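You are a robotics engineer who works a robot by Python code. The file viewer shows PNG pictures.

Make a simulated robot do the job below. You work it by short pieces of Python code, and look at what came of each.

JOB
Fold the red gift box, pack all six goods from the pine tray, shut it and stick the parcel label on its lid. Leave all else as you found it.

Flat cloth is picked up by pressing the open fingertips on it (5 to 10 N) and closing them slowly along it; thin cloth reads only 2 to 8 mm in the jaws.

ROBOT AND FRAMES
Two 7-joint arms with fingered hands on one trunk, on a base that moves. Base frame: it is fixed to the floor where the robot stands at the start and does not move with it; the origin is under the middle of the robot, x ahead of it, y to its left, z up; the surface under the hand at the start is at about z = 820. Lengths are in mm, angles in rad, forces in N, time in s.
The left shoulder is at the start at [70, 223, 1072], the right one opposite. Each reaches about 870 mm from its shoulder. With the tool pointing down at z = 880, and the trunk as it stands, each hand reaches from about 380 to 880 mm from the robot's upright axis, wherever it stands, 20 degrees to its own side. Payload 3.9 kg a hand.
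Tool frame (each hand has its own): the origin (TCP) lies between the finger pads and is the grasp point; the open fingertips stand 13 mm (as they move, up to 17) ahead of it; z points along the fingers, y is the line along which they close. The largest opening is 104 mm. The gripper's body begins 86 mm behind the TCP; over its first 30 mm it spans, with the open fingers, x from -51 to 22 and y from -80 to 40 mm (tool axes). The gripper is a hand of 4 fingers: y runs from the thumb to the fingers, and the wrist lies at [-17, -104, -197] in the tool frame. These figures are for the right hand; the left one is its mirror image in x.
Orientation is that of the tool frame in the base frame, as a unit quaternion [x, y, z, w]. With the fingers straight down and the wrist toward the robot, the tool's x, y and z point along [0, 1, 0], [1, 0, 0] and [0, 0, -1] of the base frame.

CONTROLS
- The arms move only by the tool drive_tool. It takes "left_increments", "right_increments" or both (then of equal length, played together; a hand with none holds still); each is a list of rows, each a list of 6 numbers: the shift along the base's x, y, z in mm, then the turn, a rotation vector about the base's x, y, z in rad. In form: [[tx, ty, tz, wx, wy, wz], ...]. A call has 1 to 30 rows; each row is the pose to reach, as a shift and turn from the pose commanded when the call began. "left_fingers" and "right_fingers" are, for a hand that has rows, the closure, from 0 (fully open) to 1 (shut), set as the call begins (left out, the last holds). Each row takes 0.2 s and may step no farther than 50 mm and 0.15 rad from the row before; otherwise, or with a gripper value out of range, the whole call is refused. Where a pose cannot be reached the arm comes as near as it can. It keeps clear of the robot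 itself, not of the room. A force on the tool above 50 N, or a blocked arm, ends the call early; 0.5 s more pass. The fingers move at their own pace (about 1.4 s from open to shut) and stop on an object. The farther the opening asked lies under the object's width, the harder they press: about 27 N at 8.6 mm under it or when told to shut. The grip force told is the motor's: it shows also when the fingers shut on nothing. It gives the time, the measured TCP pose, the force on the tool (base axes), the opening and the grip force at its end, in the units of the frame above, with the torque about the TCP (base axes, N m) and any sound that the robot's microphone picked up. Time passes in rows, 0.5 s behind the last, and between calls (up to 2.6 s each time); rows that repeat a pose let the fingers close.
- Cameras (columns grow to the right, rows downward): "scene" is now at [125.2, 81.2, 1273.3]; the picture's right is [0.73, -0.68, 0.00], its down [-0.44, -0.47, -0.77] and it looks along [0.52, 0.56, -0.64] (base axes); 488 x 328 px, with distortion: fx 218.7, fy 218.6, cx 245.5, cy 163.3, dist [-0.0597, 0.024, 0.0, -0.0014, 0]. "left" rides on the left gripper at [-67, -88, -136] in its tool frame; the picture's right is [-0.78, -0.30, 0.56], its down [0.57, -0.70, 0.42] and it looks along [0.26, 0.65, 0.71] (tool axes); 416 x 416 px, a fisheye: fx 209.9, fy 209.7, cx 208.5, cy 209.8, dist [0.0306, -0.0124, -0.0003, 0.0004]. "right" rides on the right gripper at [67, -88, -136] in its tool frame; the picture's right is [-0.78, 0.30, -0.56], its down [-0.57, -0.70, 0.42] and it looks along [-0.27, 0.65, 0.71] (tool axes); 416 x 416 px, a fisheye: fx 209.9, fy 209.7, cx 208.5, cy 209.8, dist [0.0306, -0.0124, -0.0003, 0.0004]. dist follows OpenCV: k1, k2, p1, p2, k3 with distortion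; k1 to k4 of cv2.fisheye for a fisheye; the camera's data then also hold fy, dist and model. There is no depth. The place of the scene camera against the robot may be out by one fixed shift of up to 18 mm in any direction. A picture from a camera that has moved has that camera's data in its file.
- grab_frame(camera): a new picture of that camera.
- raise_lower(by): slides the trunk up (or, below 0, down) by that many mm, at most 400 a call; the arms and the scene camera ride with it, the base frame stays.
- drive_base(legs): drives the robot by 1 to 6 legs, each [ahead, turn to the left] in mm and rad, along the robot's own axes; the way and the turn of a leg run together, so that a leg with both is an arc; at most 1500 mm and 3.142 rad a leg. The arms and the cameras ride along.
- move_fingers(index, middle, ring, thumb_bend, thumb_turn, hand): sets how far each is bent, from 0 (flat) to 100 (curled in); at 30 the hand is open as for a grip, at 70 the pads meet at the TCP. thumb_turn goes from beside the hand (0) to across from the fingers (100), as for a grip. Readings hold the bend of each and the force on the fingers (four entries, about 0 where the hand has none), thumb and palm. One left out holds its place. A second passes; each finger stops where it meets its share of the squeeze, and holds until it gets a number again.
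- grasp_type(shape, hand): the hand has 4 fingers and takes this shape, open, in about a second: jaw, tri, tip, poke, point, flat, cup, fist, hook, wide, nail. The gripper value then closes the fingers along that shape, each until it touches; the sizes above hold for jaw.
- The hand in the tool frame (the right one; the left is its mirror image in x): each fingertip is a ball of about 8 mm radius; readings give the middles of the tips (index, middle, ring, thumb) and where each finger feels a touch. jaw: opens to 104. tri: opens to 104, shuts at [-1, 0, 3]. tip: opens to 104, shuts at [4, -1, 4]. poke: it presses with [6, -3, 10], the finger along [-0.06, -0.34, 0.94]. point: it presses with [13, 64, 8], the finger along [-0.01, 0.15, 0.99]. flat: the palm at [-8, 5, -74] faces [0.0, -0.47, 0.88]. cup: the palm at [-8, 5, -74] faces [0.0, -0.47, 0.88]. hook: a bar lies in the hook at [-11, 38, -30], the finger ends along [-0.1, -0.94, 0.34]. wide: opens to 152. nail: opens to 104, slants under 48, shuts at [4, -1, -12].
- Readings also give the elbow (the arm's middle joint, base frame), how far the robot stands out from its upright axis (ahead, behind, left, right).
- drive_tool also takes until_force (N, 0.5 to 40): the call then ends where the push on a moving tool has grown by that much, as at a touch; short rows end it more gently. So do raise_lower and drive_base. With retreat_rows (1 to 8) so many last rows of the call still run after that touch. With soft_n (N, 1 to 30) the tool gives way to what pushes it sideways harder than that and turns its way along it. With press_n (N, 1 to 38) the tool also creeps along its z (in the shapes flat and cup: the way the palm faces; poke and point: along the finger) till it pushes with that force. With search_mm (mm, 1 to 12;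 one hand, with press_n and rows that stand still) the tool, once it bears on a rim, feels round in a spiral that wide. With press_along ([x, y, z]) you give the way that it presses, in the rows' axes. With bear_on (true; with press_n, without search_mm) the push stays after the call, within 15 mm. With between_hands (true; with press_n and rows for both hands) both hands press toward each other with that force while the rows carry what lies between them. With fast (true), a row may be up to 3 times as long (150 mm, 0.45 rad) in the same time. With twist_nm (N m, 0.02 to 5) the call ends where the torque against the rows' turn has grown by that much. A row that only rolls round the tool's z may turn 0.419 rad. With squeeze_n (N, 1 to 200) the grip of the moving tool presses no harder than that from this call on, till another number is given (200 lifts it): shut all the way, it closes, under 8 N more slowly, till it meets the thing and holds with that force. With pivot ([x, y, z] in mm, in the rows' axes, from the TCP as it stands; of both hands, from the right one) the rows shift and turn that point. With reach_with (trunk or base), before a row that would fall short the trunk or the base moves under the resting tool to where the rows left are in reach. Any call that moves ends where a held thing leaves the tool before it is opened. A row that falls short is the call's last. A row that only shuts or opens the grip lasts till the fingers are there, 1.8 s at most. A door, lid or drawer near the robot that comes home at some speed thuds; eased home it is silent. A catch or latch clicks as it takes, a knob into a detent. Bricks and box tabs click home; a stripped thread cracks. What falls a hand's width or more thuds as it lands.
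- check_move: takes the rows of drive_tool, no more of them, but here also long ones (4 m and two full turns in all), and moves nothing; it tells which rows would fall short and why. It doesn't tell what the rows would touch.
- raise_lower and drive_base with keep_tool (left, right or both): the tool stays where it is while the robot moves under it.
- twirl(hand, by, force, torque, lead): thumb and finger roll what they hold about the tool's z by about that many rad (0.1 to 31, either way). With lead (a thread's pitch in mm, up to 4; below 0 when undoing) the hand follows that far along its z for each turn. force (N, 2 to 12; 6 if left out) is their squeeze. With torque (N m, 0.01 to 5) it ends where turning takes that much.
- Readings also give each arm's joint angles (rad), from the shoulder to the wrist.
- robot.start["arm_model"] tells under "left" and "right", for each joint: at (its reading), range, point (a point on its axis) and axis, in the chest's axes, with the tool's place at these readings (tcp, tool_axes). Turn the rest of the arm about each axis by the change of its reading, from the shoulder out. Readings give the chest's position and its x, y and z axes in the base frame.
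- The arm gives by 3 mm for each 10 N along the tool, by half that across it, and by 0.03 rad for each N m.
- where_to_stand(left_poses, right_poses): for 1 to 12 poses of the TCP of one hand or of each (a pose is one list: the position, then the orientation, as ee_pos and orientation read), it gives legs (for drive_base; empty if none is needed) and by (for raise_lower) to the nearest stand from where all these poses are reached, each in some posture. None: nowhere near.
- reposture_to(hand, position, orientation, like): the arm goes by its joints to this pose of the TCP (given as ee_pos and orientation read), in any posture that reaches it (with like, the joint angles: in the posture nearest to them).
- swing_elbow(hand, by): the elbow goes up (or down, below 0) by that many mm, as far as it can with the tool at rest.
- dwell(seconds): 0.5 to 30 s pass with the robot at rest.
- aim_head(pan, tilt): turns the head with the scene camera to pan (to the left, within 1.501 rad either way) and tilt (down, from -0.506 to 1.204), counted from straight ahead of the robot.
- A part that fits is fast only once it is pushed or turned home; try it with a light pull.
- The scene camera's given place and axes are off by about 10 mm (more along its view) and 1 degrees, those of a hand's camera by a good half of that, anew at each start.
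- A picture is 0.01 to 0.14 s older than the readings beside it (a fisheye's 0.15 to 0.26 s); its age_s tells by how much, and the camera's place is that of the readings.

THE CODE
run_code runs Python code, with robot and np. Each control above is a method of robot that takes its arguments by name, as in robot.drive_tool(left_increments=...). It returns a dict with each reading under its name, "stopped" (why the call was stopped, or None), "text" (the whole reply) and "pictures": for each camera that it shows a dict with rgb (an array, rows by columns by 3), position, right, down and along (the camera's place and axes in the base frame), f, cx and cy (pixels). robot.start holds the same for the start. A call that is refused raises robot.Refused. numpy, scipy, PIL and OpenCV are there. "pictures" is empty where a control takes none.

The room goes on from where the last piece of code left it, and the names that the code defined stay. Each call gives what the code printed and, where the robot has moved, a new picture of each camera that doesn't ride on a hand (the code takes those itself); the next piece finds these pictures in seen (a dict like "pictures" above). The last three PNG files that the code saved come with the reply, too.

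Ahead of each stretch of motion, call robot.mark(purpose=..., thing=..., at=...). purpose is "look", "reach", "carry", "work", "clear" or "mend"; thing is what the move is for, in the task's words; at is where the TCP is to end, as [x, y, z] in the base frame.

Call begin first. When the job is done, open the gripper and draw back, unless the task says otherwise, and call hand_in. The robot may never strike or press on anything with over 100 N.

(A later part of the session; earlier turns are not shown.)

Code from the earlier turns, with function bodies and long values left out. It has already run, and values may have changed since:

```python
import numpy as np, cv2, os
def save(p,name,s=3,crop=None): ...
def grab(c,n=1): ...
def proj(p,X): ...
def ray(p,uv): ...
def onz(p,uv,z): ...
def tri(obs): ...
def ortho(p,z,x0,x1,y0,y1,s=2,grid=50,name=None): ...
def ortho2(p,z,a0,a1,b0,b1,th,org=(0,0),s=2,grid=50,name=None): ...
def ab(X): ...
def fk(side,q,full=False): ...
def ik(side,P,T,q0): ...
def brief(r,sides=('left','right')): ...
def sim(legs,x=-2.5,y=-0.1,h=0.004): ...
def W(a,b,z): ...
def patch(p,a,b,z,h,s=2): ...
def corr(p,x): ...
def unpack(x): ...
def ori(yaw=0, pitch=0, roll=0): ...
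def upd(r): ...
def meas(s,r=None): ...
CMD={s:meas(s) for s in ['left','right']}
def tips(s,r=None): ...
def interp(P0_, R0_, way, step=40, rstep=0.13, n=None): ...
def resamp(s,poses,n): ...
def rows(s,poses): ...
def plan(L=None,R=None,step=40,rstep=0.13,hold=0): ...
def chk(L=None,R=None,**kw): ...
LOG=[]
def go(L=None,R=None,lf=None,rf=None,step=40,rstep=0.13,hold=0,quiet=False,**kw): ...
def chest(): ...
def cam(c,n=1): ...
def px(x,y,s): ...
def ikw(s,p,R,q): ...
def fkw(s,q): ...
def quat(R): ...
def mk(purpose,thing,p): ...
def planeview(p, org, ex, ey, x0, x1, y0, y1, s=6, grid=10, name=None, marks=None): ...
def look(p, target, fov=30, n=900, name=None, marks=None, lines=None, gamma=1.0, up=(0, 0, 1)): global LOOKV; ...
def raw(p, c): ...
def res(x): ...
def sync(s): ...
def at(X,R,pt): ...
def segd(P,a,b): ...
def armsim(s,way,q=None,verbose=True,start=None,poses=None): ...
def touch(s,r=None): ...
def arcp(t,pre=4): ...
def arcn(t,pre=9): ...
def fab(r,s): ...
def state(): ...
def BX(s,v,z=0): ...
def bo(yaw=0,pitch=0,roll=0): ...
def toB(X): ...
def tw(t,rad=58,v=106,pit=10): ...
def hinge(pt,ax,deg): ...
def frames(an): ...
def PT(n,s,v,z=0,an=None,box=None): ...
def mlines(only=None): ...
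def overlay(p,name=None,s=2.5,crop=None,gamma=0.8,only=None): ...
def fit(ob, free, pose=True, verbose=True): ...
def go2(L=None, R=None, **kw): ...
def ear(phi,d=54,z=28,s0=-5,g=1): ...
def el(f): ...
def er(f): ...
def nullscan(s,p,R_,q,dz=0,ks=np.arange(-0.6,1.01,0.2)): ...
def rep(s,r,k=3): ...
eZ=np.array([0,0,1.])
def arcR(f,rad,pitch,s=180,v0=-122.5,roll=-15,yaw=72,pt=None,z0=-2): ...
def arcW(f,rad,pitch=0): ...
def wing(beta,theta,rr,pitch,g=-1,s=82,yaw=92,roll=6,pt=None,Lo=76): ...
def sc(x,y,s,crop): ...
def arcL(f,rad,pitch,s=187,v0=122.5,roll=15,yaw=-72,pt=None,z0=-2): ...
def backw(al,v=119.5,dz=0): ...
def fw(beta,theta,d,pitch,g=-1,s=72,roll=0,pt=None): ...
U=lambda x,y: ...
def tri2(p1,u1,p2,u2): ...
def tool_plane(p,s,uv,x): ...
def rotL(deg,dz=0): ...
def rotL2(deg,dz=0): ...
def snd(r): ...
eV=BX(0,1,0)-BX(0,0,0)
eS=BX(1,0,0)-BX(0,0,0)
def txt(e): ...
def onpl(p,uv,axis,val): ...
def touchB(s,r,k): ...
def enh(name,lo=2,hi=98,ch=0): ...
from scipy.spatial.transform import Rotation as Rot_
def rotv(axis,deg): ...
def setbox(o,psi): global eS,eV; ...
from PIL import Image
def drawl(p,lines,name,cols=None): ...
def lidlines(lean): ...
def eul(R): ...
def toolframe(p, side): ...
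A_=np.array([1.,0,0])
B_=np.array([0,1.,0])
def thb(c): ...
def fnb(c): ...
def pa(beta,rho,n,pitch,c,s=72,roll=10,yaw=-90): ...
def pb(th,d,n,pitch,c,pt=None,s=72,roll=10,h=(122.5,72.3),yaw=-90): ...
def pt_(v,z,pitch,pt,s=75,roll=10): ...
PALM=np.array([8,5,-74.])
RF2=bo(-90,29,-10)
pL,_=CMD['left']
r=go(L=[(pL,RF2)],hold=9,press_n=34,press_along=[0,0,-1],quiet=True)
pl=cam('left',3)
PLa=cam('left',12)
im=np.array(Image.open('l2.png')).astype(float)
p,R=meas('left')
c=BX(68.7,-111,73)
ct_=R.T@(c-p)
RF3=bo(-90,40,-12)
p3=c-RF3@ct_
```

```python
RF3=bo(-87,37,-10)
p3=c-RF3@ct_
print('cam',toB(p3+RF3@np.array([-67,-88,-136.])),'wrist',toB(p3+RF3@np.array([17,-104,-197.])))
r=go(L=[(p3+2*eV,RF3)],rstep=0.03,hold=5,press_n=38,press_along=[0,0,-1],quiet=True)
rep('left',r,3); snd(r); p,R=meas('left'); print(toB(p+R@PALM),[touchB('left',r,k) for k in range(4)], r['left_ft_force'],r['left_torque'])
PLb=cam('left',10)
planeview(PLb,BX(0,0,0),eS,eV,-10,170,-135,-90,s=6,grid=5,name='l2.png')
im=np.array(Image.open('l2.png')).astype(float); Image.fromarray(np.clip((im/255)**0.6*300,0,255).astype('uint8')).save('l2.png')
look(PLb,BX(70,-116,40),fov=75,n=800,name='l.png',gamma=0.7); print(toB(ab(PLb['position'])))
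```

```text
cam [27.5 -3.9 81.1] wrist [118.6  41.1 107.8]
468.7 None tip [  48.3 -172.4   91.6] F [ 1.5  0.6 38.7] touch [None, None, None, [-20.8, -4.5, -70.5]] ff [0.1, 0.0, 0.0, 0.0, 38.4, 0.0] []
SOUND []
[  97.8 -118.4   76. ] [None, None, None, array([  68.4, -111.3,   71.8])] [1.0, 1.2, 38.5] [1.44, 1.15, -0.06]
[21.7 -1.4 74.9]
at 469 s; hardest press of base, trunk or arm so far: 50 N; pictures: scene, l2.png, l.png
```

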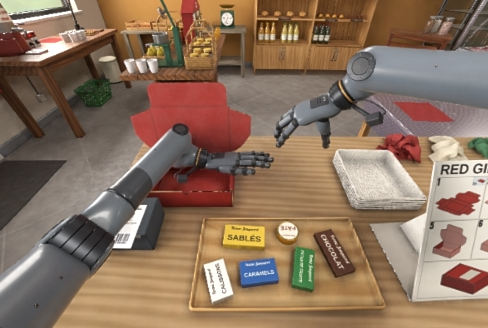

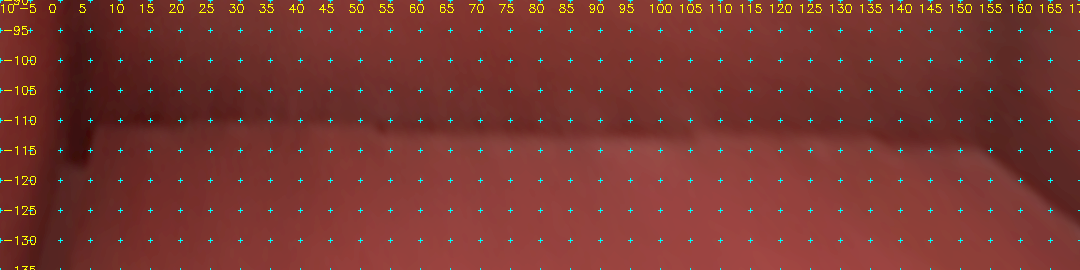

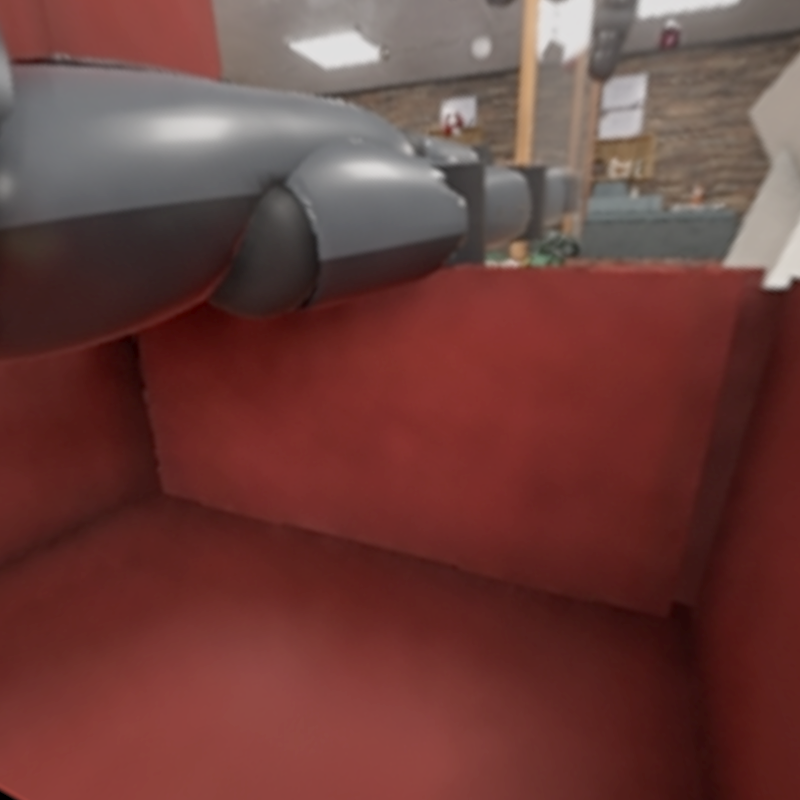

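```python
PSg=cam('scene',10); PRg=cam('right',10)
def top(p,z,name,a0=330,a1=560,b0=-100,b1=320,s=2.6,grid=20):
    planeview(p,np.array([0,0,z]),-B_,A_,-b1,-b0,a0,a1,s=s,grid=grid,name=name)
top(PSg,850,'s.png'); top(PRg,850,'r.png')
print(ab(PSg['position']),ab(PRg['position']))
look(PRg,np.array([440,120,835.]),fov=62,n=1000,name='r2.png')
```

```text
[ 203.7  199.6 1331.9] [ 556.6  -23.2 1116.7]
at 472 s; hardest press of base, trunk or arm so far: 50 N; pictures: s.png, r.png, r2.png
```

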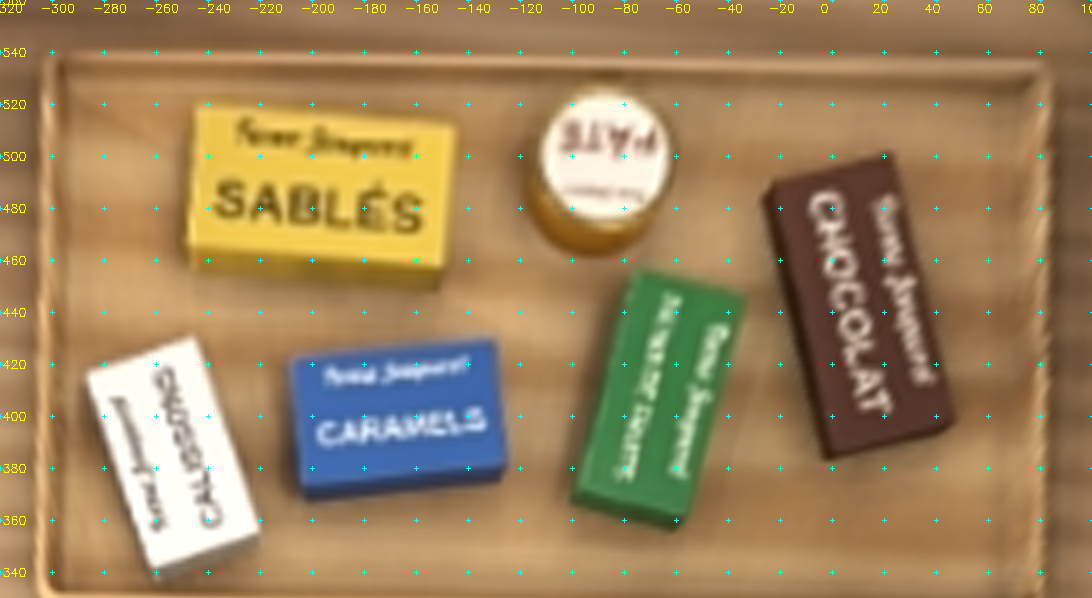

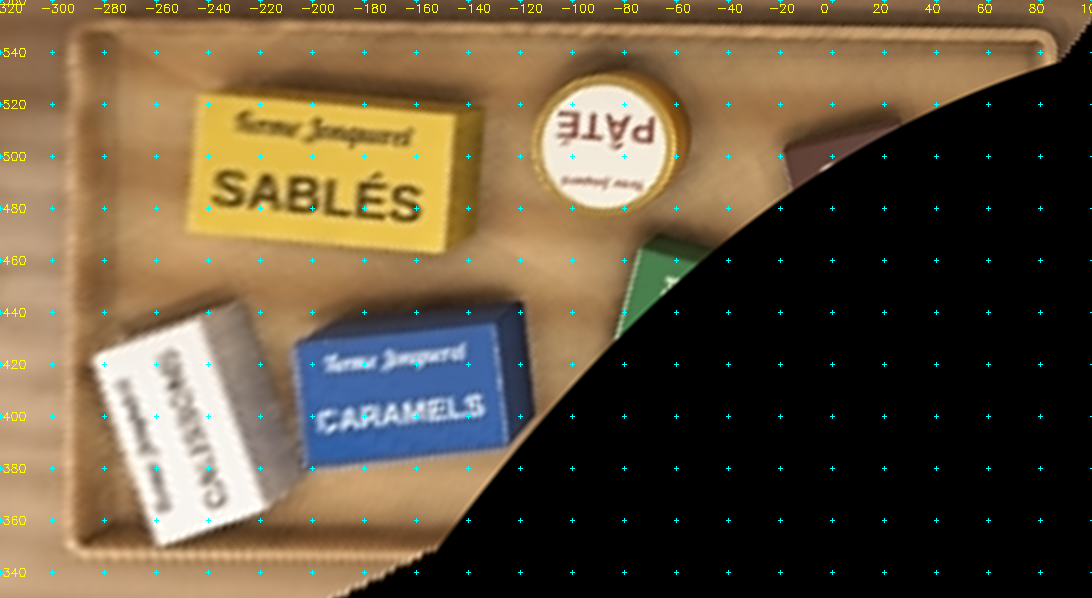

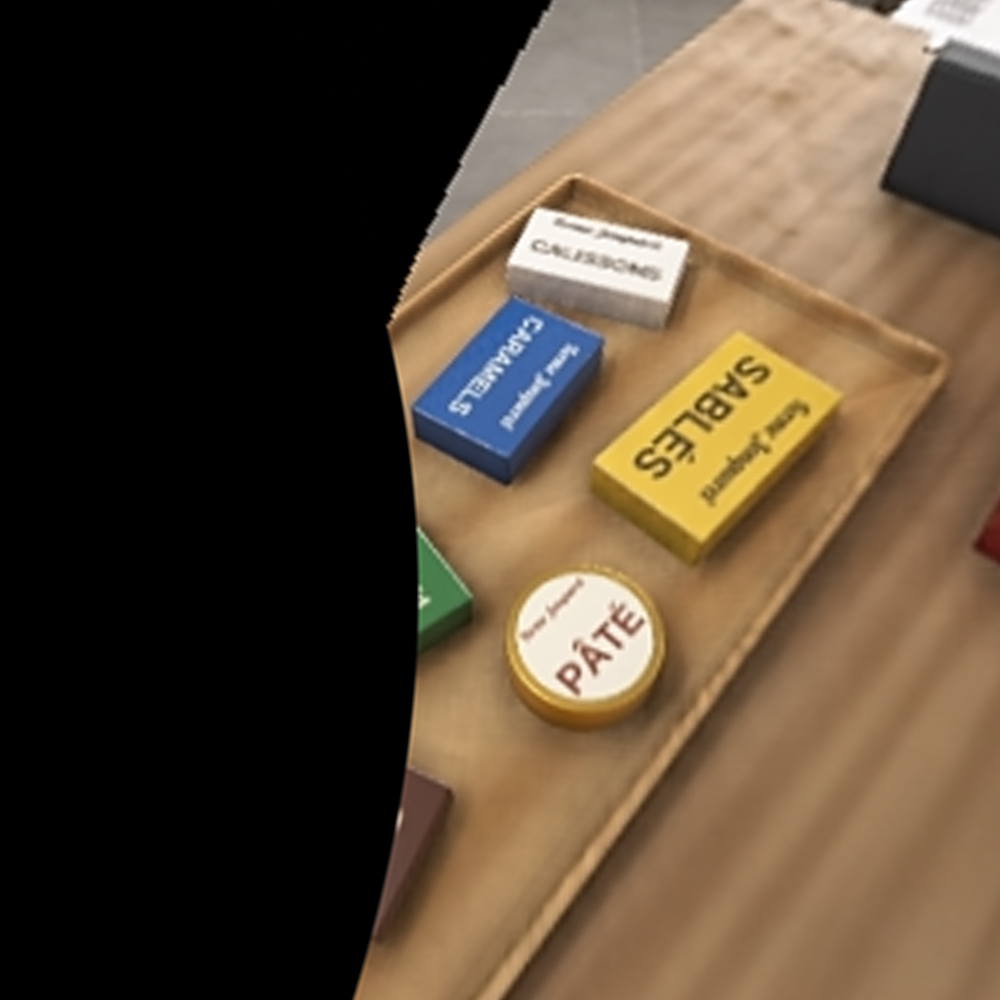

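```python
setbox((595.5,352.7),-0.3)
GOODS=dict(
 choc=dict(c=[451,-19],yaw=-77,w=47,L=112,h=10),
 fruit=dict(c=[411,66],yaw=-106.3,w=43,L=89,h=17),
 cali=dict(c=[390,255],yaw=-71.7,w=45,L=79,h=17),
 sab=dict(c=[492,198],yaw=-4.4,w=55,L=100,h=19.5),
 cara=dict(c=[405,168],yaw=5.3,w=50,L=79,h=20),
 pate=dict(c=[503,87],yaw=-90,w=54,L=54,h=21))
sync('left'); pL,RL=CMD['left']
st=[(pL+45*eZ,RL),(pL+np.array([-30,-10,105]),bo(-85,22,-2)),(np.array([520,110,960.]),ori(-78,8,0))]
for k,g in GOODS.items():
    print(k); armsim('left',st+[(np.array([*g['c'],930.]),ori(g['yaw'],0,0)),(np.array([*g['c'],838.]),ori(g['yaw'],0,0))],verbose=True)
```

```text
choc
[677. 190. 883.] e0 el[ 378.  493. 1002.] wr[714. 390. 975.] card594 [ 0.9   0.48 -0.51  1.06  2.03 -1.29 -1.17]
[647. 180. 943.] e0 el[ 367.  544. 1023.] wr[ 656.  352. 1085.] card530 [ 0.9   0.68 -0.62  1.59  1.77 -1.12 -0.73]
[562. 133. 954.] e0 el[ 361.  556. 1026.] wr[ 558.  279. 1123.] card438 [ 0.89  0.74 -0.76  1.99  1.42 -1.07 -0.2 ]
[497.  67. 950.] e0 el[ 386.  509. 1027.] wr[ 487.  190. 1136.] card346 [ 0.99  0.59 -0.93  2.1   1.13 -1.17  0.18]
[451. -19. 930.] e0 el[ 405.  423. 1031.] wr[ 444.   86. 1126.] card247 [ 1.12  0.32 -1.09  1.95  0.99 -1.24  0.38]
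[451. -19. 838.] e0 el[386. 431. 993.] wr[ 444.   86. 1034.] card239 [ 1.    0.31 -1.24  1.87  0.84 -1.09  0.35]
fruit
[647. 180. 943.] e0 el[ 367.  544. 1023.] wr[ 656.  352. 1085.] card530 [ 0.9   0.68 -0.62  1.59  1.77 -1.12 -0.73]
[520. 110. 960.] e0 el[ 369.  545. 1029.] wr[ 509.  241. 1140.] card398 [ 0.93  0.71 -0.83  2.12  1.25 -1.13  0.05]
[438.  77. 938.] e0 el[ 386.  512. 1031.] wr[ 471.  184. 1130.] card340 [ 1.    0.6  -0.93  2.15  1.39 -1.23 -0.15]
[411.  66. 838.] e0 el[371. 501. 995.] wr[ 456.  161. 1034.] card314 [ 0.91  0.54 -1.13  2.08  1.26 -1.14 -0.3 ]
cali
[647. 180. 943.] e0 el[ 367.  544. 1023.] wr[ 656.  352. 1085.] card530 [ 0.9   0.68 -0.62  1.59  1.77 -1.12 -0.73]
[520. 110. 960.] e0 el[ 369.  545. 1029.] wr[ 509.  241. 1140.] card398 [ 0.93  0.71 -0.83  2.12  1.25 -1.13  0.05]
[422. 219. 938.] e5 el[214. 428. 857.] wr[ 412.  328. 1129.] card489 [ 0.22  0.1  -0.41  2.49  0.71 -1.99 -0.26]
[390. 255. 838.] e0 el[ 75. 351. 852.] wr[ 373.  359. 1035.] card515 [-0.26 -0.18 -0.46  2.49  0.28 -1.93 -0.8 ]
sab
[677. 190. 883.] e0 el[ 378.  493. 1002.] wr[714. 390. 975.] card594 [ 0.9   0.48 -0.51  1.06  2.03 -1.29 -1.17]
[562. 133. 954.] e0 el[ 361.  556. 1026.] wr[ 558.  279. 1123.] card438 [ 0.89  0.74 -0.76  1.99  1.42 -1.07 -0.2 ]
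[511. 139. 950.] e0 el[ 349.  562. 1011.] wr[ 454.  250. 1135.] card407 [ 0.83  0.75 -0.87  2.29  0.86 -1.27  0.58]
[498. 178. 937.] e0 el[343. 553. 993.] wr[ 402.  236. 1130.] card401 [ 0.79  0.7  -0.96  2.39  0.53 -1.64  1.14]
[492. 198. 838.] e0 el[315. 556. 961.] wr[ 389.  223. 1035.] card381 [ 0.67  0.69 -1.18  2.29  0.24 -1.65  1.41]
cara
[662. 185. 913.] e0 el[ 368.  524. 1007.] wr[ 686.  373. 1032.] card562 [ 0.87  0.59 -0.57  1.37  1.91 -1.17 -0.95]
[520. 110. 960.] e0 el[ 369.  545. 1029.] wr[ 509.  241. 1140.] card398 [ 0.93  0.71 -0.83  2.12  1.25 -1.13  0.05]
[474. 133. 948.] e0 el[347. 551. 997.] wr[ 403.  233. 1134.] card399 [ 0.81  0.7  -0.94  2.4   0.67 -1.41  0.82]
[428. 156. 936.] e0 el[352. 508. 971.] wr[ 325.  198. 1129.] card388 [ 0.8   0.54 -1.13  2.49  0.36 -1.95  1.41]
[405. 168. 838.] e0 el[ 383.  515. 1027.] wr[ 300.  175. 1035.] card357 [ 1.05  0.63 -1.59  2.43  0.4  -1.87  2.05]
pate
[662. 185. 913.] e0 el[ 368.  524. 1007.] wr[ 686.  373. 1032.] card562 [ 0.87  0.59 -0.57  1.37  1.91 -1.17 -0.95]
[604. 157. 949.] e0 el[ 360.  556. 1024.] wr[ 607.  316. 1105.] card482 [ 0.88  0.73 -0.69  1.82  1.61 -1.06 -0.46]
[520. 110. 960.] e0 el[ 369.  545. 1029.] wr[ 509.  241. 1140.] card398 [ 0.93  0.71 -0.83  2.12  1.25 -1.13  0.05]
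[503.  87. 930.] e0 el[ 391.  507. 1038.] wr[ 520.  191. 1127.] card347 [ 1.03  0.59 -0.93  2.    1.35 -1.23 -0.12]
[503.  87. 838.] e0 el[ 372.  509. 1001.] wr[ 520.  191. 1034.] card347 [ 0.91  0.57 -1.05  1.93  1.22 -1.1  -0.2 ]
at 472 s; hardest press of base, trunk or arm so far: 50 N; pictures: none, as the robot has not moved
```

```python
mk('clear','right side wall: lift the hand',st[0][0])
r=go(L=st[:1],quiet=True); snd(r)
PLc=cam('left',4)
look(PLc,BX(70,-116,40),fov=75,n=800,name='l0.png',gamma=0.7)
sync('left')
mk('reach','chocolate bar',np.array([451,-19,838.]))
r=go(L=st[1:],quiet=True); snd(r)
r=robot.grasp_type(shape='jaw',hand='left'); upd(r); LOG.append(r)
pl=cam('left',6)
top(pl,845,'l.png'); save(pl,'l2.png',2); print(ab(pl['position']))
```

```text
SOUND []
SOUND []
[ 526.6  275.3 1049.6]
at 476 s; hardest force stop 56 N; hardest press of base, trunk or arm so far: 50 N; pictures: scene, l0.png, l.png, l2.png
```

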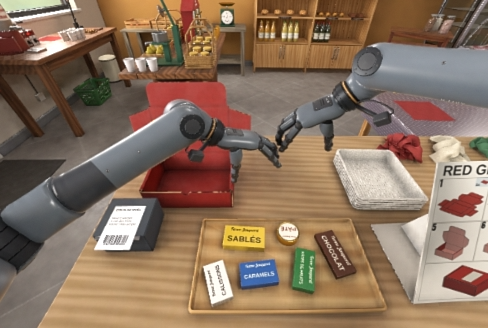

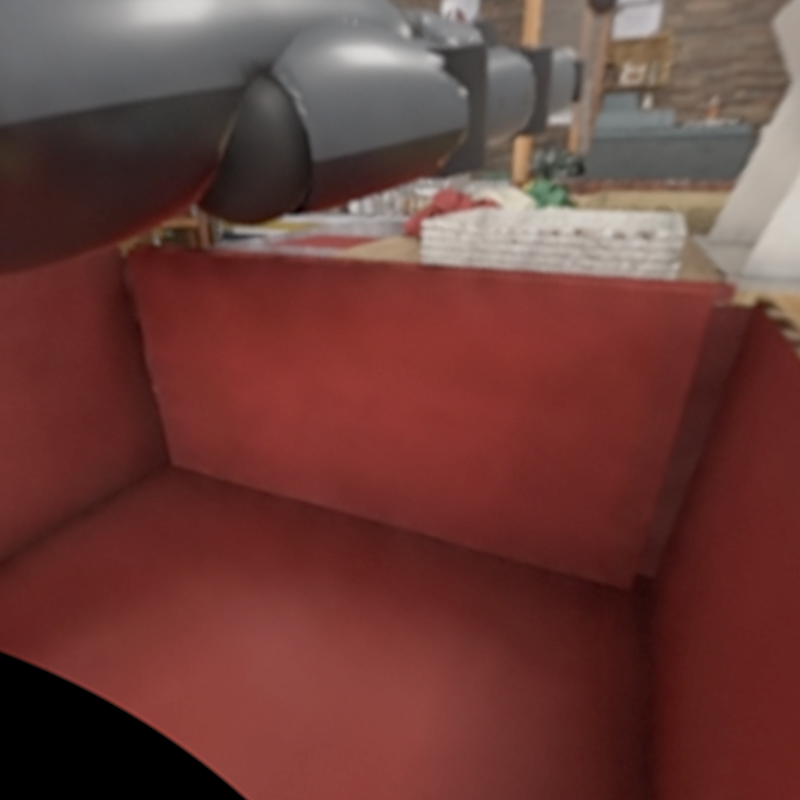

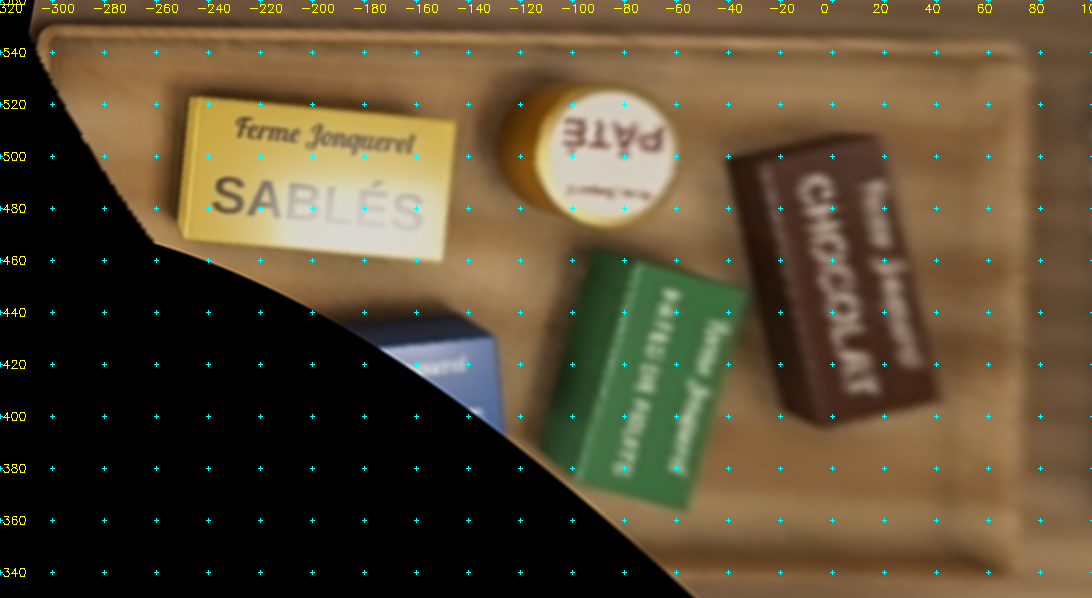

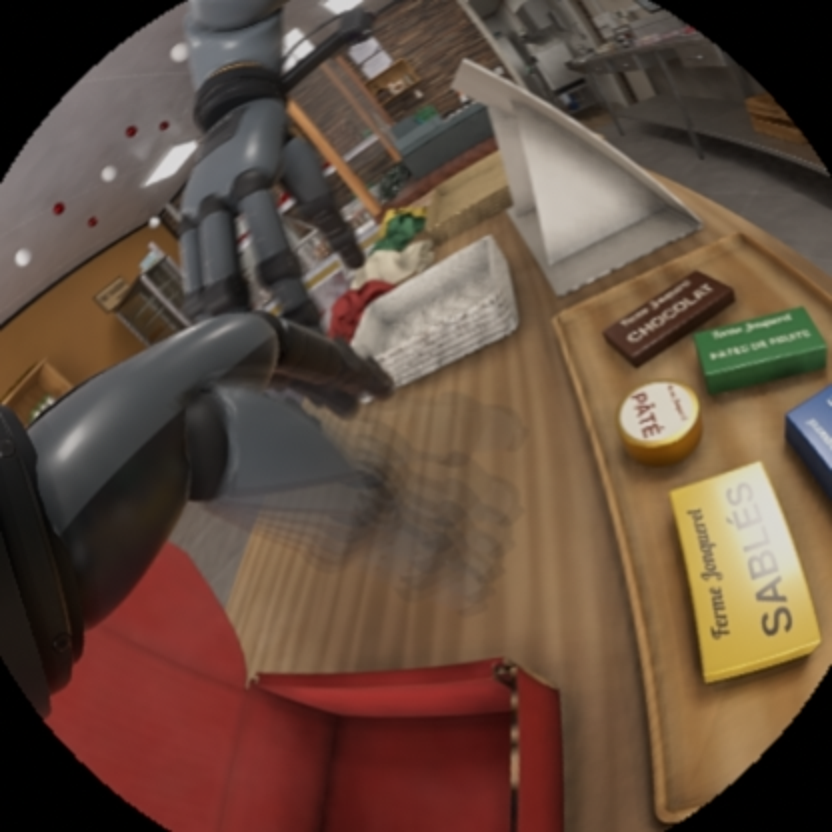

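```python
e=LOG[-2]; print(e['stopped']); print(e['left_ft_force'],e['right_ft_force'],e['left_finger forces'],e['right_finger forces'])
print(meas('left',e)[0],meas('left')[0],meas('right')[0]); print(np.round(tips('left')),np.round(tips('right')))
print(r['left_ft_force'],r['right_ft_force'],r['left_finger forces'],r['right_finger forces'],r['left_bend'],r['right_bend'])
pr=cam('right',3); save(pr,'r.png',2)
pl=cam('left',6); top(pl,835,'l.png',a0=380,a1=530,b0=-70,b1=110,s=5,grid=10)
```

```text
stopped in row 6 (left hand): the force on the tool passed its limit at 56 N (the readings are from after the stop) (hand on the other arm); the commanded pose is now the measured one
[-3.4, 9.4, -7.6] [3.5, -8.5, 7.2] [0.0, 0.1, 0.0, 0.1, 0.0, 0.0] [0.0, 0.0, 0.1, 0.1, 0.0, 0.0]
[621.79428169 173.82934521 937.9       ] [620.49908915 169.82279104 946.        ] [ 648.34876564   45.21678991 1001.        ]
[[624. 111. 962.]
 [647. 111. 960.]
 [671. 116. 965.]
 [596. 214. 929.]] [[ 641.  103.  998.]
 [ 664.  106. 1001.]
 [ 688.  102. 1007.]
 [ 643.  -14. 1000.]]
[-0.2, 0.3, -0.1] [-0.2, 0.4, 0.1] [0.1, 0.0, 0.0, 0.0, 0.0, 0.0] [0.0, 0.0, 0.0, 0.0, 0.0, 0.0] [30.0, 27.0, 25.0, 32.0, 91.0] [33.0, 29.0, 30.0, 36.0, 97.0]
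at 478 s; hardest press of base, trunk or arm so far: 50 N; pictures: r.png, l.png
```

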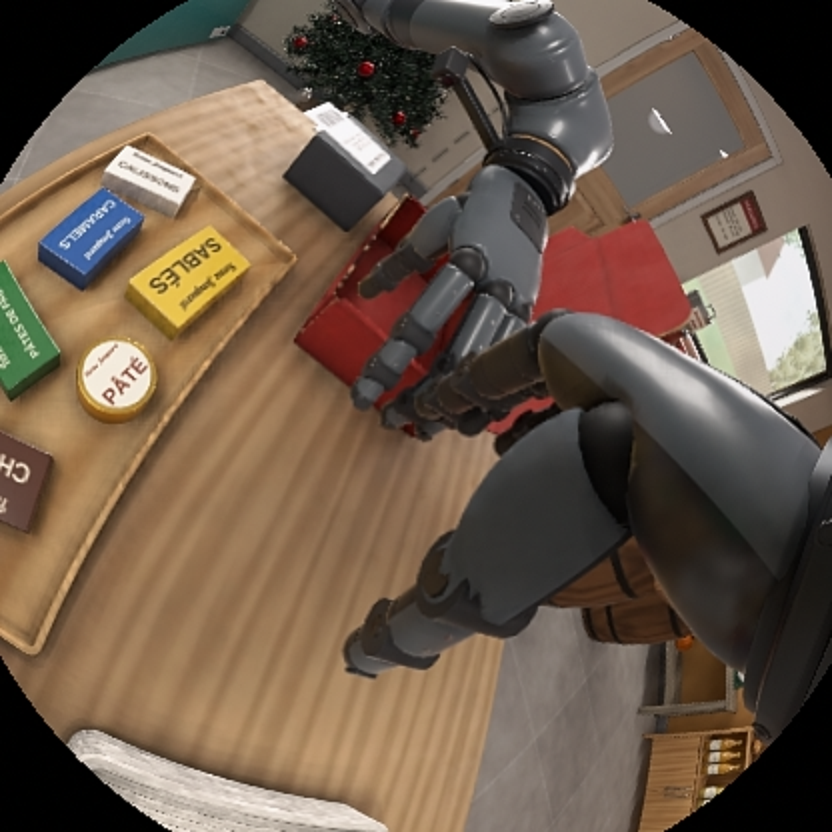

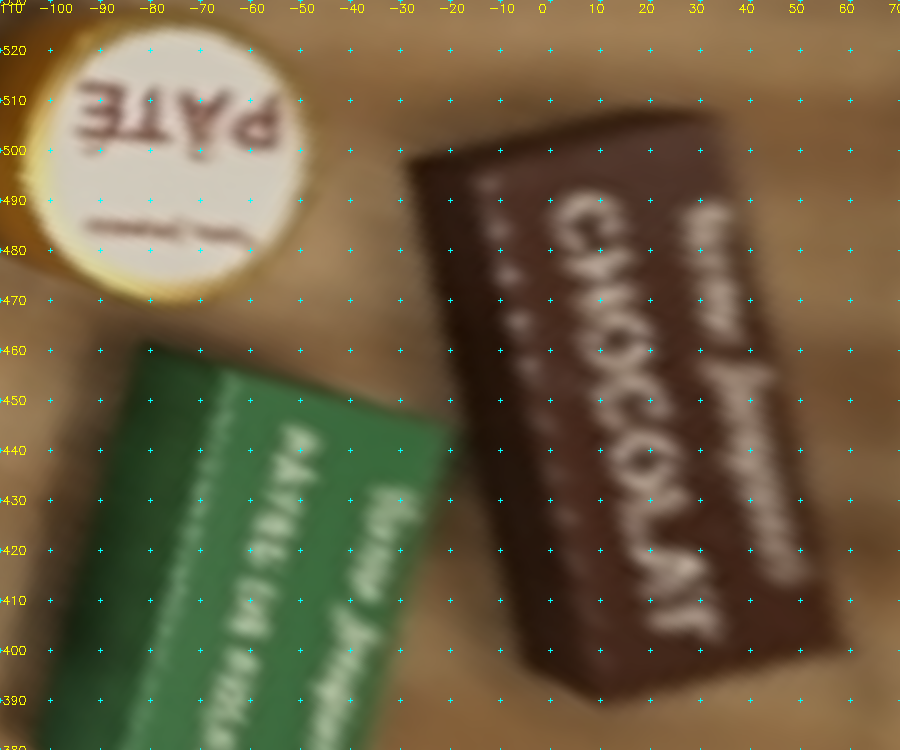

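```python
from scipy.spatial.transform import Slerp
def hand_spheres(side,p,R,shape='jaw',op=60):
    sg=1 if side=='left' else -1
    S=[((17,-104,-197),48),((-67,-88,-136),25),((-25,-96,-166),20),((12,-60,-140),36),((10,-25,-110),40),((12,15,-90),38),((0,-35,-60),26)]
    if shape=='flat': S+=[((x,y,z),12) for x in(-15,11,38) for y,z in((50,-60),(75,-38),(98,-18))]+[((-47,52,-43),12),((-35,15,-62),16)]
    else:
        S+=[((0,-op,0),11),((0,-op*0.5-25,-30),16)]+[((x,y,z),12) for x in(-11,11,34) for y,z in((op,2),(op*0.55+26,-28),(42,-62))]
    return np.array([p+R@np.array([sg*c[0],c[1],c[2]],float) for c,_ in S]),np.array([r_ for _,r_ in S])
def dense(start,way,n=8):
    out=[]; p0,R0=start
    for w in way:
        p1,R1=w[0],w[1]; sl=Slerp([0,1],Rot_.from_matrix([R0,R1]))
        for t in np.linspace(0,1,n)[1:]: out.append((p0+(p1-p0)*t,sl(t).as_matrix()))
        p0,R0=p1,R1
    return out
def hh(L=None,R=None,shl='jaw',shr='jaw',opl=60,opr=60):
    A=dense(CMD['left'],L) if L else [CMD['left']]; B=dense(CMD['right'],R) if R else [CMD['right']]
    best=(1e9,None)
    pairs=[(a,b) for a in A for b in B] if (len(A)==1 or len(B)==1) else [(A[min(len(A)-1,int(t*len(A)))],B[min(len(B)-1,int(t*len(B)))]) for t in np.linspace(0,1,40)]
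    for a,b in pairs:
        ca,ra=hand_spheres('left',*a,shl,opl); cb,rb=hand_spheres('right',*b,shr,opr)
        d=(np.linalg.norm(ca[:,None]-cb[None],axis=2)-ra[:,None]-rb[None]).min()
        if d<best[0]: best=(round(d),np.round(a[0]),np.round(b[0]))
    return best
GOODS['choc'].update(c=[450,-17],h=14); GOODS['fruit'].update(c=[412,65],yaw=-105.5,h=19.5); GOODS['sab'].update(c=[490.6,196.5],yaw=-5); GOODS['pate'].update(c=[500.5,88.5],h=22)
TF=825.
def gpose(k,z,off=0,roll=0,side='left'):
    g=GOODS[k]; R=ori(g['yaw'],0,roll); ex=ori(g['yaw'],0,0)[:,0]
    return (np.array([*g['c'],z])+off*ex,R)
def clo(w): return float(np.clip(1-w/104,0,1))
sync('left'); sync('right'); pL,RL=CMD['left']
way=[(np.array([535,150,935.]),ori(-80,12,0)),(np.array([465,40,915.]),ori(-77,3,0)),gpose('choc',890,-15)]
print(hh(L=way), way[-1][0])
mk('reach','chocolate bar',gpose('choc',838,-15)[0])
r=go(L=way,lf=clo(47+18),quiet=True); print(r['stopped'],r['left_fingertips'],r['left_gripper_width'])
pl=cam('left',5); top(pl,839,'l.png',a0=370,a1=530,b0=-80,b1=110,s=5,grid=10); save(pl,'l2.png',2); print(np.round(tips('left')))
```

```text
(-2, array([608., 167., 944.]), array([ 648.,   45., 1001.])) [435.38444903 -20.37426582 890.        ]
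None [[-9.9, 39.5, 3.8], [10.2, 40.2, 3.8], [32.9, 41.8, -0.2], [0.0, -40.7, 2.4]] 64.4
[[437. -63. 886.]
 [457. -59. 886.]
 [479. -56. 890.]
 [429.  17. 888.]]
at 481 s; hardest press of base, trunk or arm so far: 50 N; pictures: scene, l.png, l2.png
```

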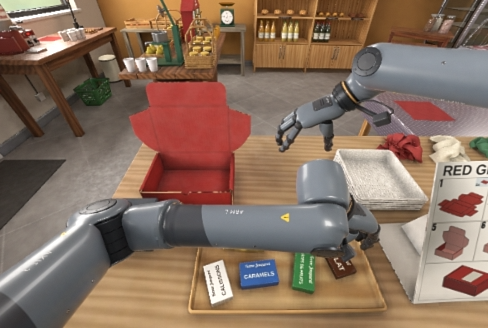

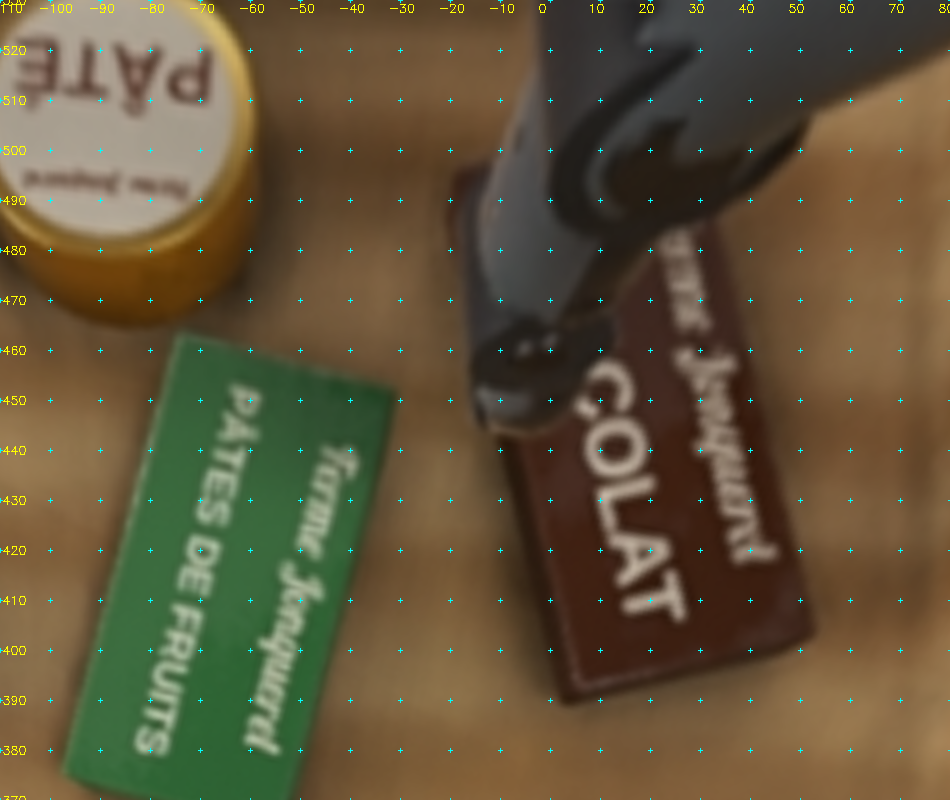

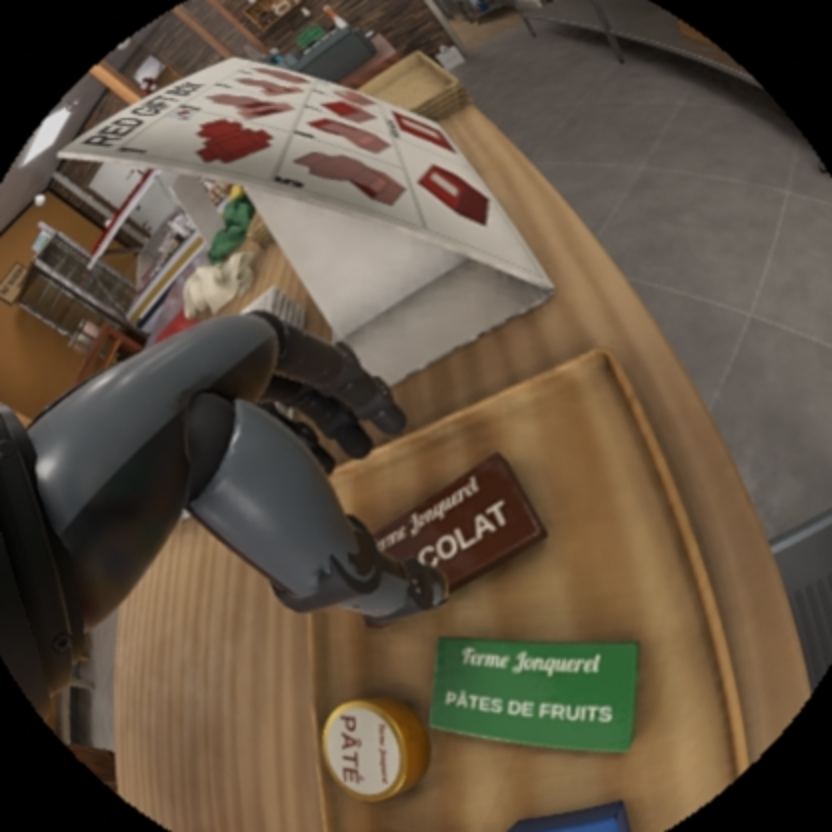

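```python
GOODS['choc'].update(c=[450,-18])
r=go(L=[gpose('choc',848,-15)],step=25,quiet=True)
r=go(L=[(*gpose('choc',832,-15),4)],until_force=2,quiet=True)
print(r['stopped'],meas('left')[0],r['left_finger forces'],r.get('left_touch'))
sync('left'); pL,RL=CMD['left']; zt=pL[2]
g0=gpose('choc',zt+1.5,-15)
r=go(L=[g0],hold=6,lf=1,squeeze_n=12,quiet=True)
print(r['left_gripper_width'],r['left_gripper_force'],r['left_finger forces'],r['left_fingertips'],r.get('left_touch'),meas('left')[0])
```

```text
stopped in row 4 (left hand): the force on the tool changed by as much as was asked; the commanded pose now lies on the row's line, as far along as the tool got [435.6059516 -21.6579069 838.5      ] [0.0, 0.6, 0.0, 0.0, 0.0, 0.1] [None, [12.5, 39.5, 12.4], None, None]
44.4 11.5 [6.2, 3.5, 1.8, 0.0, 11.1, 0.0] [[-10.5, 30.4, 4.3], [11.0, 29.6, 4.1], [32.2, 29.5, -0.3], [0.3, -32.2, 3.0]] [[-9.9, 24.8, 4.1], [10.9, 24.2, 4.0], [32.0, 22.8, -0.2], [-0.1, -26.2, 3.0]] [435.79138837 -21.73282822 837.7       ]
at 487 s; hardest press of base, trunk or arm so far: 50 N; pictures: scene
```

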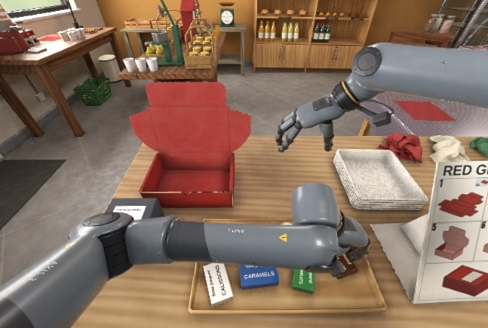

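```python
from scipy.interpolate import PchipInterpolator
def flow(side,way,vmax=42,v0=18,v1=14,rmax=0.12):
    "smooth rows through waypoints; returns waypoint list with one row each"
    P=[CMD[side][0]]+[w[0] for w in way]; Rs=[CMD[side][1]]+[w[1] for w in way]
    P=np.array(P,float); seg=np.linalg.norm(np.diff(P,axis=0),axis=1)+1e-3
    ang=np.array([Rot_.from_matrix(Rs[i+1]@Rs[i].T).magnitude() for i in range(len(seg))])
    u=np.r_[0,np.cumsum(np.maximum(seg,ang/rmax*vmax))]
    f=PchipInterpolator(u,P,axis=0); sl=Slerp(u,Rot_.from_matrix(Rs))
    uu=np.linspace(0,u[-1],400); Q=f(uu); RR_=sl(uu)
    ds=np.maximum(np.linalg.norm(np.diff(Q,axis=0),axis=1),(RR_[1:]*RR_[:-1].inv()).magnitude()/rmax*vmax); S=np.r_[0,np.cumsum(ds)]
    v=np.minimum(vmax,np.minimum(v0+0.6*S,v1+0.6*(S[-1]-S))); T=np.r_[0,np.cumsum(ds/v[1:])]
    n=int(np.ceil(T[-1])); ui=np.interp(np.linspace(0,T[-1],n+1)[1:],T,uu)
    return [(f(x),sl(min(x,u[-1])).as_matrix(),49.5) for x in ui]
sync('left'); pL,RL=CMD['left']; RB=bo(-90,0,0)
way=flow('left',[(pL+np.array([0,3,40]),RL),(np.array([470,130,922.]),ori(-82,0,0)),(np.array([560,270,935.]),ori(-88,0,0)),(BX(64,-47,104),RB),(BX(65,-47,22),RB)])
print(len(way),hh(L=way,opl=32)); 
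mk('carry','chocolate bar into the box',BX(65,-47,12))
r=go(L=way,rstep=0.14,quiet=True); print(r['stopped'],r['left_gripper_width'],r['left_ft_force'])
r=go(L=[(BX(65,-47,6),RB,4)],until_force=2,quiet=True); print(r['stopped'],toB(meas('left')[0]),r['left_gripper_width'],r['left_finger forces'])
pl=cam('left',3); save(pl,'l.png',2)
```

```text
15 (93, array([501., 198., 930.]), array([ 648.,   45., 1001.]))
None 43.8 [0.6, 0.2, -0.4]
stopped in row 4 (left hand): the force on the tool changed by as much as was asked; the commanded pose now lies on the row's line, as far along as the tool got [ 63.7 -46.1  14.8] 43.7 [6.1, 3.9, 1.4, 0.2, 11.6, 0.1]
at 492 s; hardest press of base, trunk or arm so far: 50 N; pictures: scene, l.png
```

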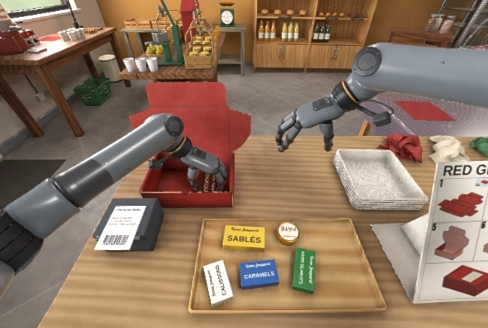

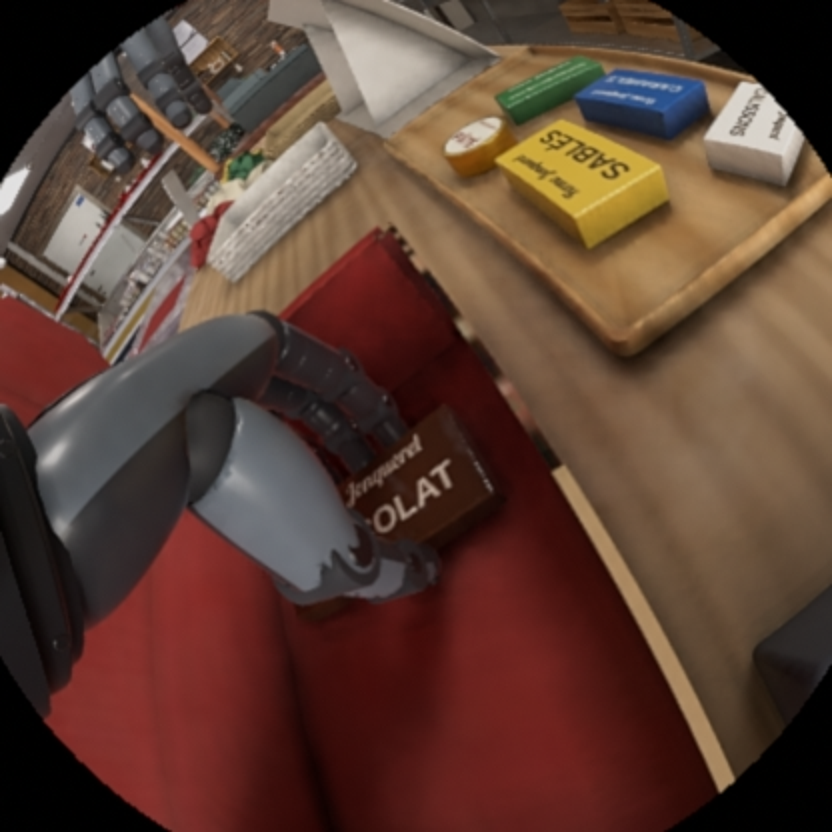

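```python
def release(side,w,up=2):
    sync(side); p,R=CMD[side]
    kw={('L' if side=='left' else 'R'):[(p+0.5*up*eZ,R),(p+up*eZ,R)],('lf' if side=='left' else 'rf'):clo(w)}
    return go(quiet=True,**kw)
mk('clear','chocolate bar',CMD['left'][0]+85*eZ)
r=release('left',62); print(r['left_gripper_width'],r['left_finger forces'])
pL,RL=CMD['left']
way=flow('left',[(pL+np.array([0,0,85]),RL),(np.array([570,260,930.]),ori(-94,0,0)),(np.array([450,110,905.]),ori(-103,0,0)),gpose('fruit',878,-4)])
print(len(way),hh(L=way,opl=40))
mk('reach','pâtes de fruits',gpose('fruit',840,-4)[0])
r=go(L=way,rstep=0.14,quiet=True); print(r['stopped'],r['left_gripper_width'])
pl=cam('left',4); top(pl,845,'l.png',a0=340,a1=540,b0=0,b1=230,s=4,grid=10); print(np.round(tips('left')))
```

```text
50.3 [0.1, 0.0, 0.0, 0.0, 0.0, 0.0]
12 (84, array([535., 225., 928.]), array([ 648.,   45., 1001.]))
None 62.3
[[391.  34. 875.]
 [411.  27. 874.]
 [433.  21. 879.]
 [422. 106. 876.]]
at 497 s; hardest press of base, trunk or arm so far: 50 N; pictures: scene, l.png
```

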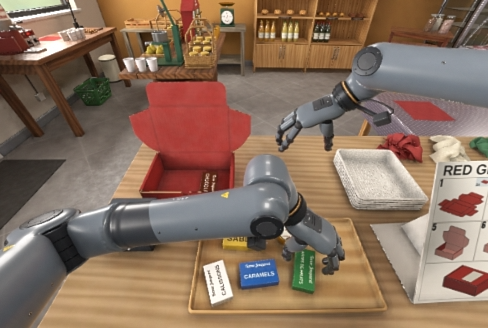

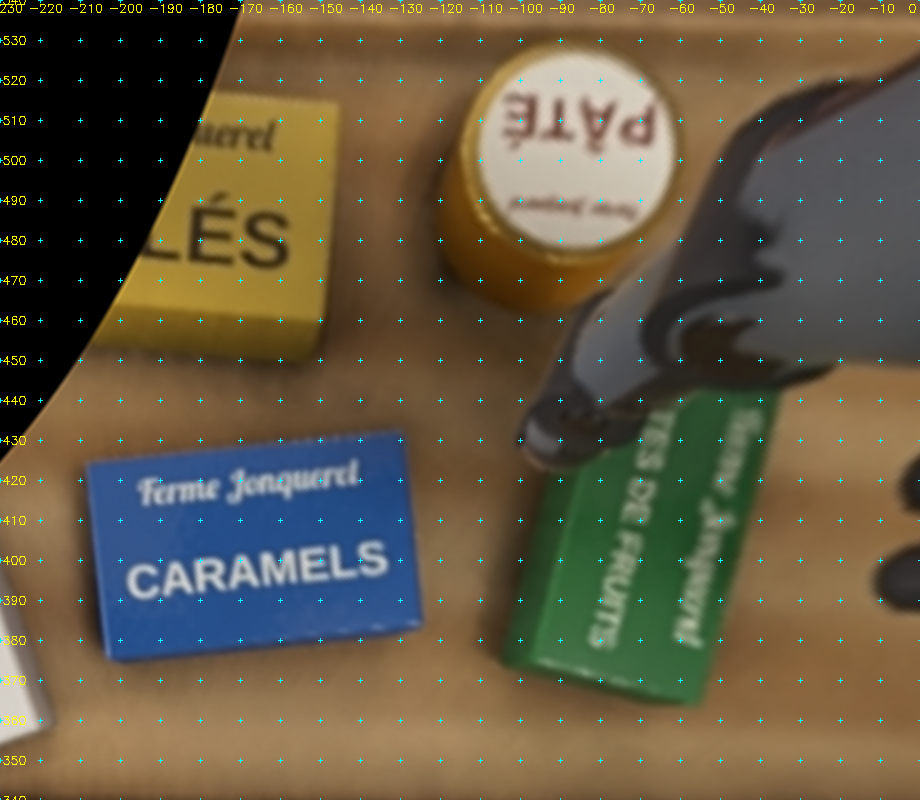

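```python
GOODS['cara'].update(c=[404,166.5],yaw=5.8); TF=826.
def grip(side,pose,sq=12,hold=5):
    key='L' if side=='left' else 'R'
    r=go(**{key:flow(side,[pose],vmax=20,v0=14,v1=5)},quiet=True)
    print('down',r['stopped'],np.round(meas(side)[0],1),r[side+'_finger forces'])
    if r['stopped'] or max(r[side+'_finger forces'])>2.5: return r,False
    r=go(**{key:[pose],('lf' if side=='left' else 'rf'):1},hold=hold,squeeze_n=sq,quiet=True)
    print('grip',r[side+'_gripper_width'],r[side+'_gripper_force'],r[side+'_finger forces'],np.round(meas(side)[0],1))
    return r,(r[side+'_gripper_force']>sq*0.6 and r[side+'_gripper_width']>25)
def setdown(side,p,R):
    r=go(**{('L' if side=='left' else 'R'):[(p,R,4)]},until_force=2,quiet=True)
    print('set',r['stopped'] and r['stopped'][:50],toB(meas(side)[0]),r[side+'_gripper_width'],r[side+'_ft_force']); return r
r,ok=grip('left',gpose('fruit',842,-4))
if ok:
    pL,RL=CMD['left']
    way=flow('left',[(pL+np.array([0,2,45]),RL),(np.array([470,160,925.]),ori(-99,0,0)),(np.array([565,272,938.]),ori(-93,0,0)),(BX(75,-47,108),RB),(BX(76,-47,40),RB)])
    print(len(way),hh(L=way,opl=32))
    mk('carry','pâtes de fruits into the box',BX(76,-47,31))
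    r=go(L=way,rstep=0.14,quiet=True); print(r['stopped'],r['left_gripper_width'],r['left_ft_force'])
    r=setdown('left',BX(76,-47,22),RB)
pl=cam('left',3); save(pl,'l.png',2)
```

```text
down None [410.4  66.1 843.1] [0.0, 0.0, 0.0, 0.1, 0.1, 0.0]
grip 38.6 11.9 [6.1, 4.1, 2.3, 0.0, 12.5, 0.0] [410.4  66.2 843. ]
13 (98, array([523., 233., 935.]), array([ 648.,   45., 1001.]))
None 38.6 [0.0, 0.4, 0.1]
set stopped in row 4 (left hand): the force on the too [ 76.7 -47.5  32. ] 38.6 [-1.1, -0.1, -0.5]
at 506 s; hardest press of base, trunk or arm so far: 50 N; pictures: scene, l.png
```

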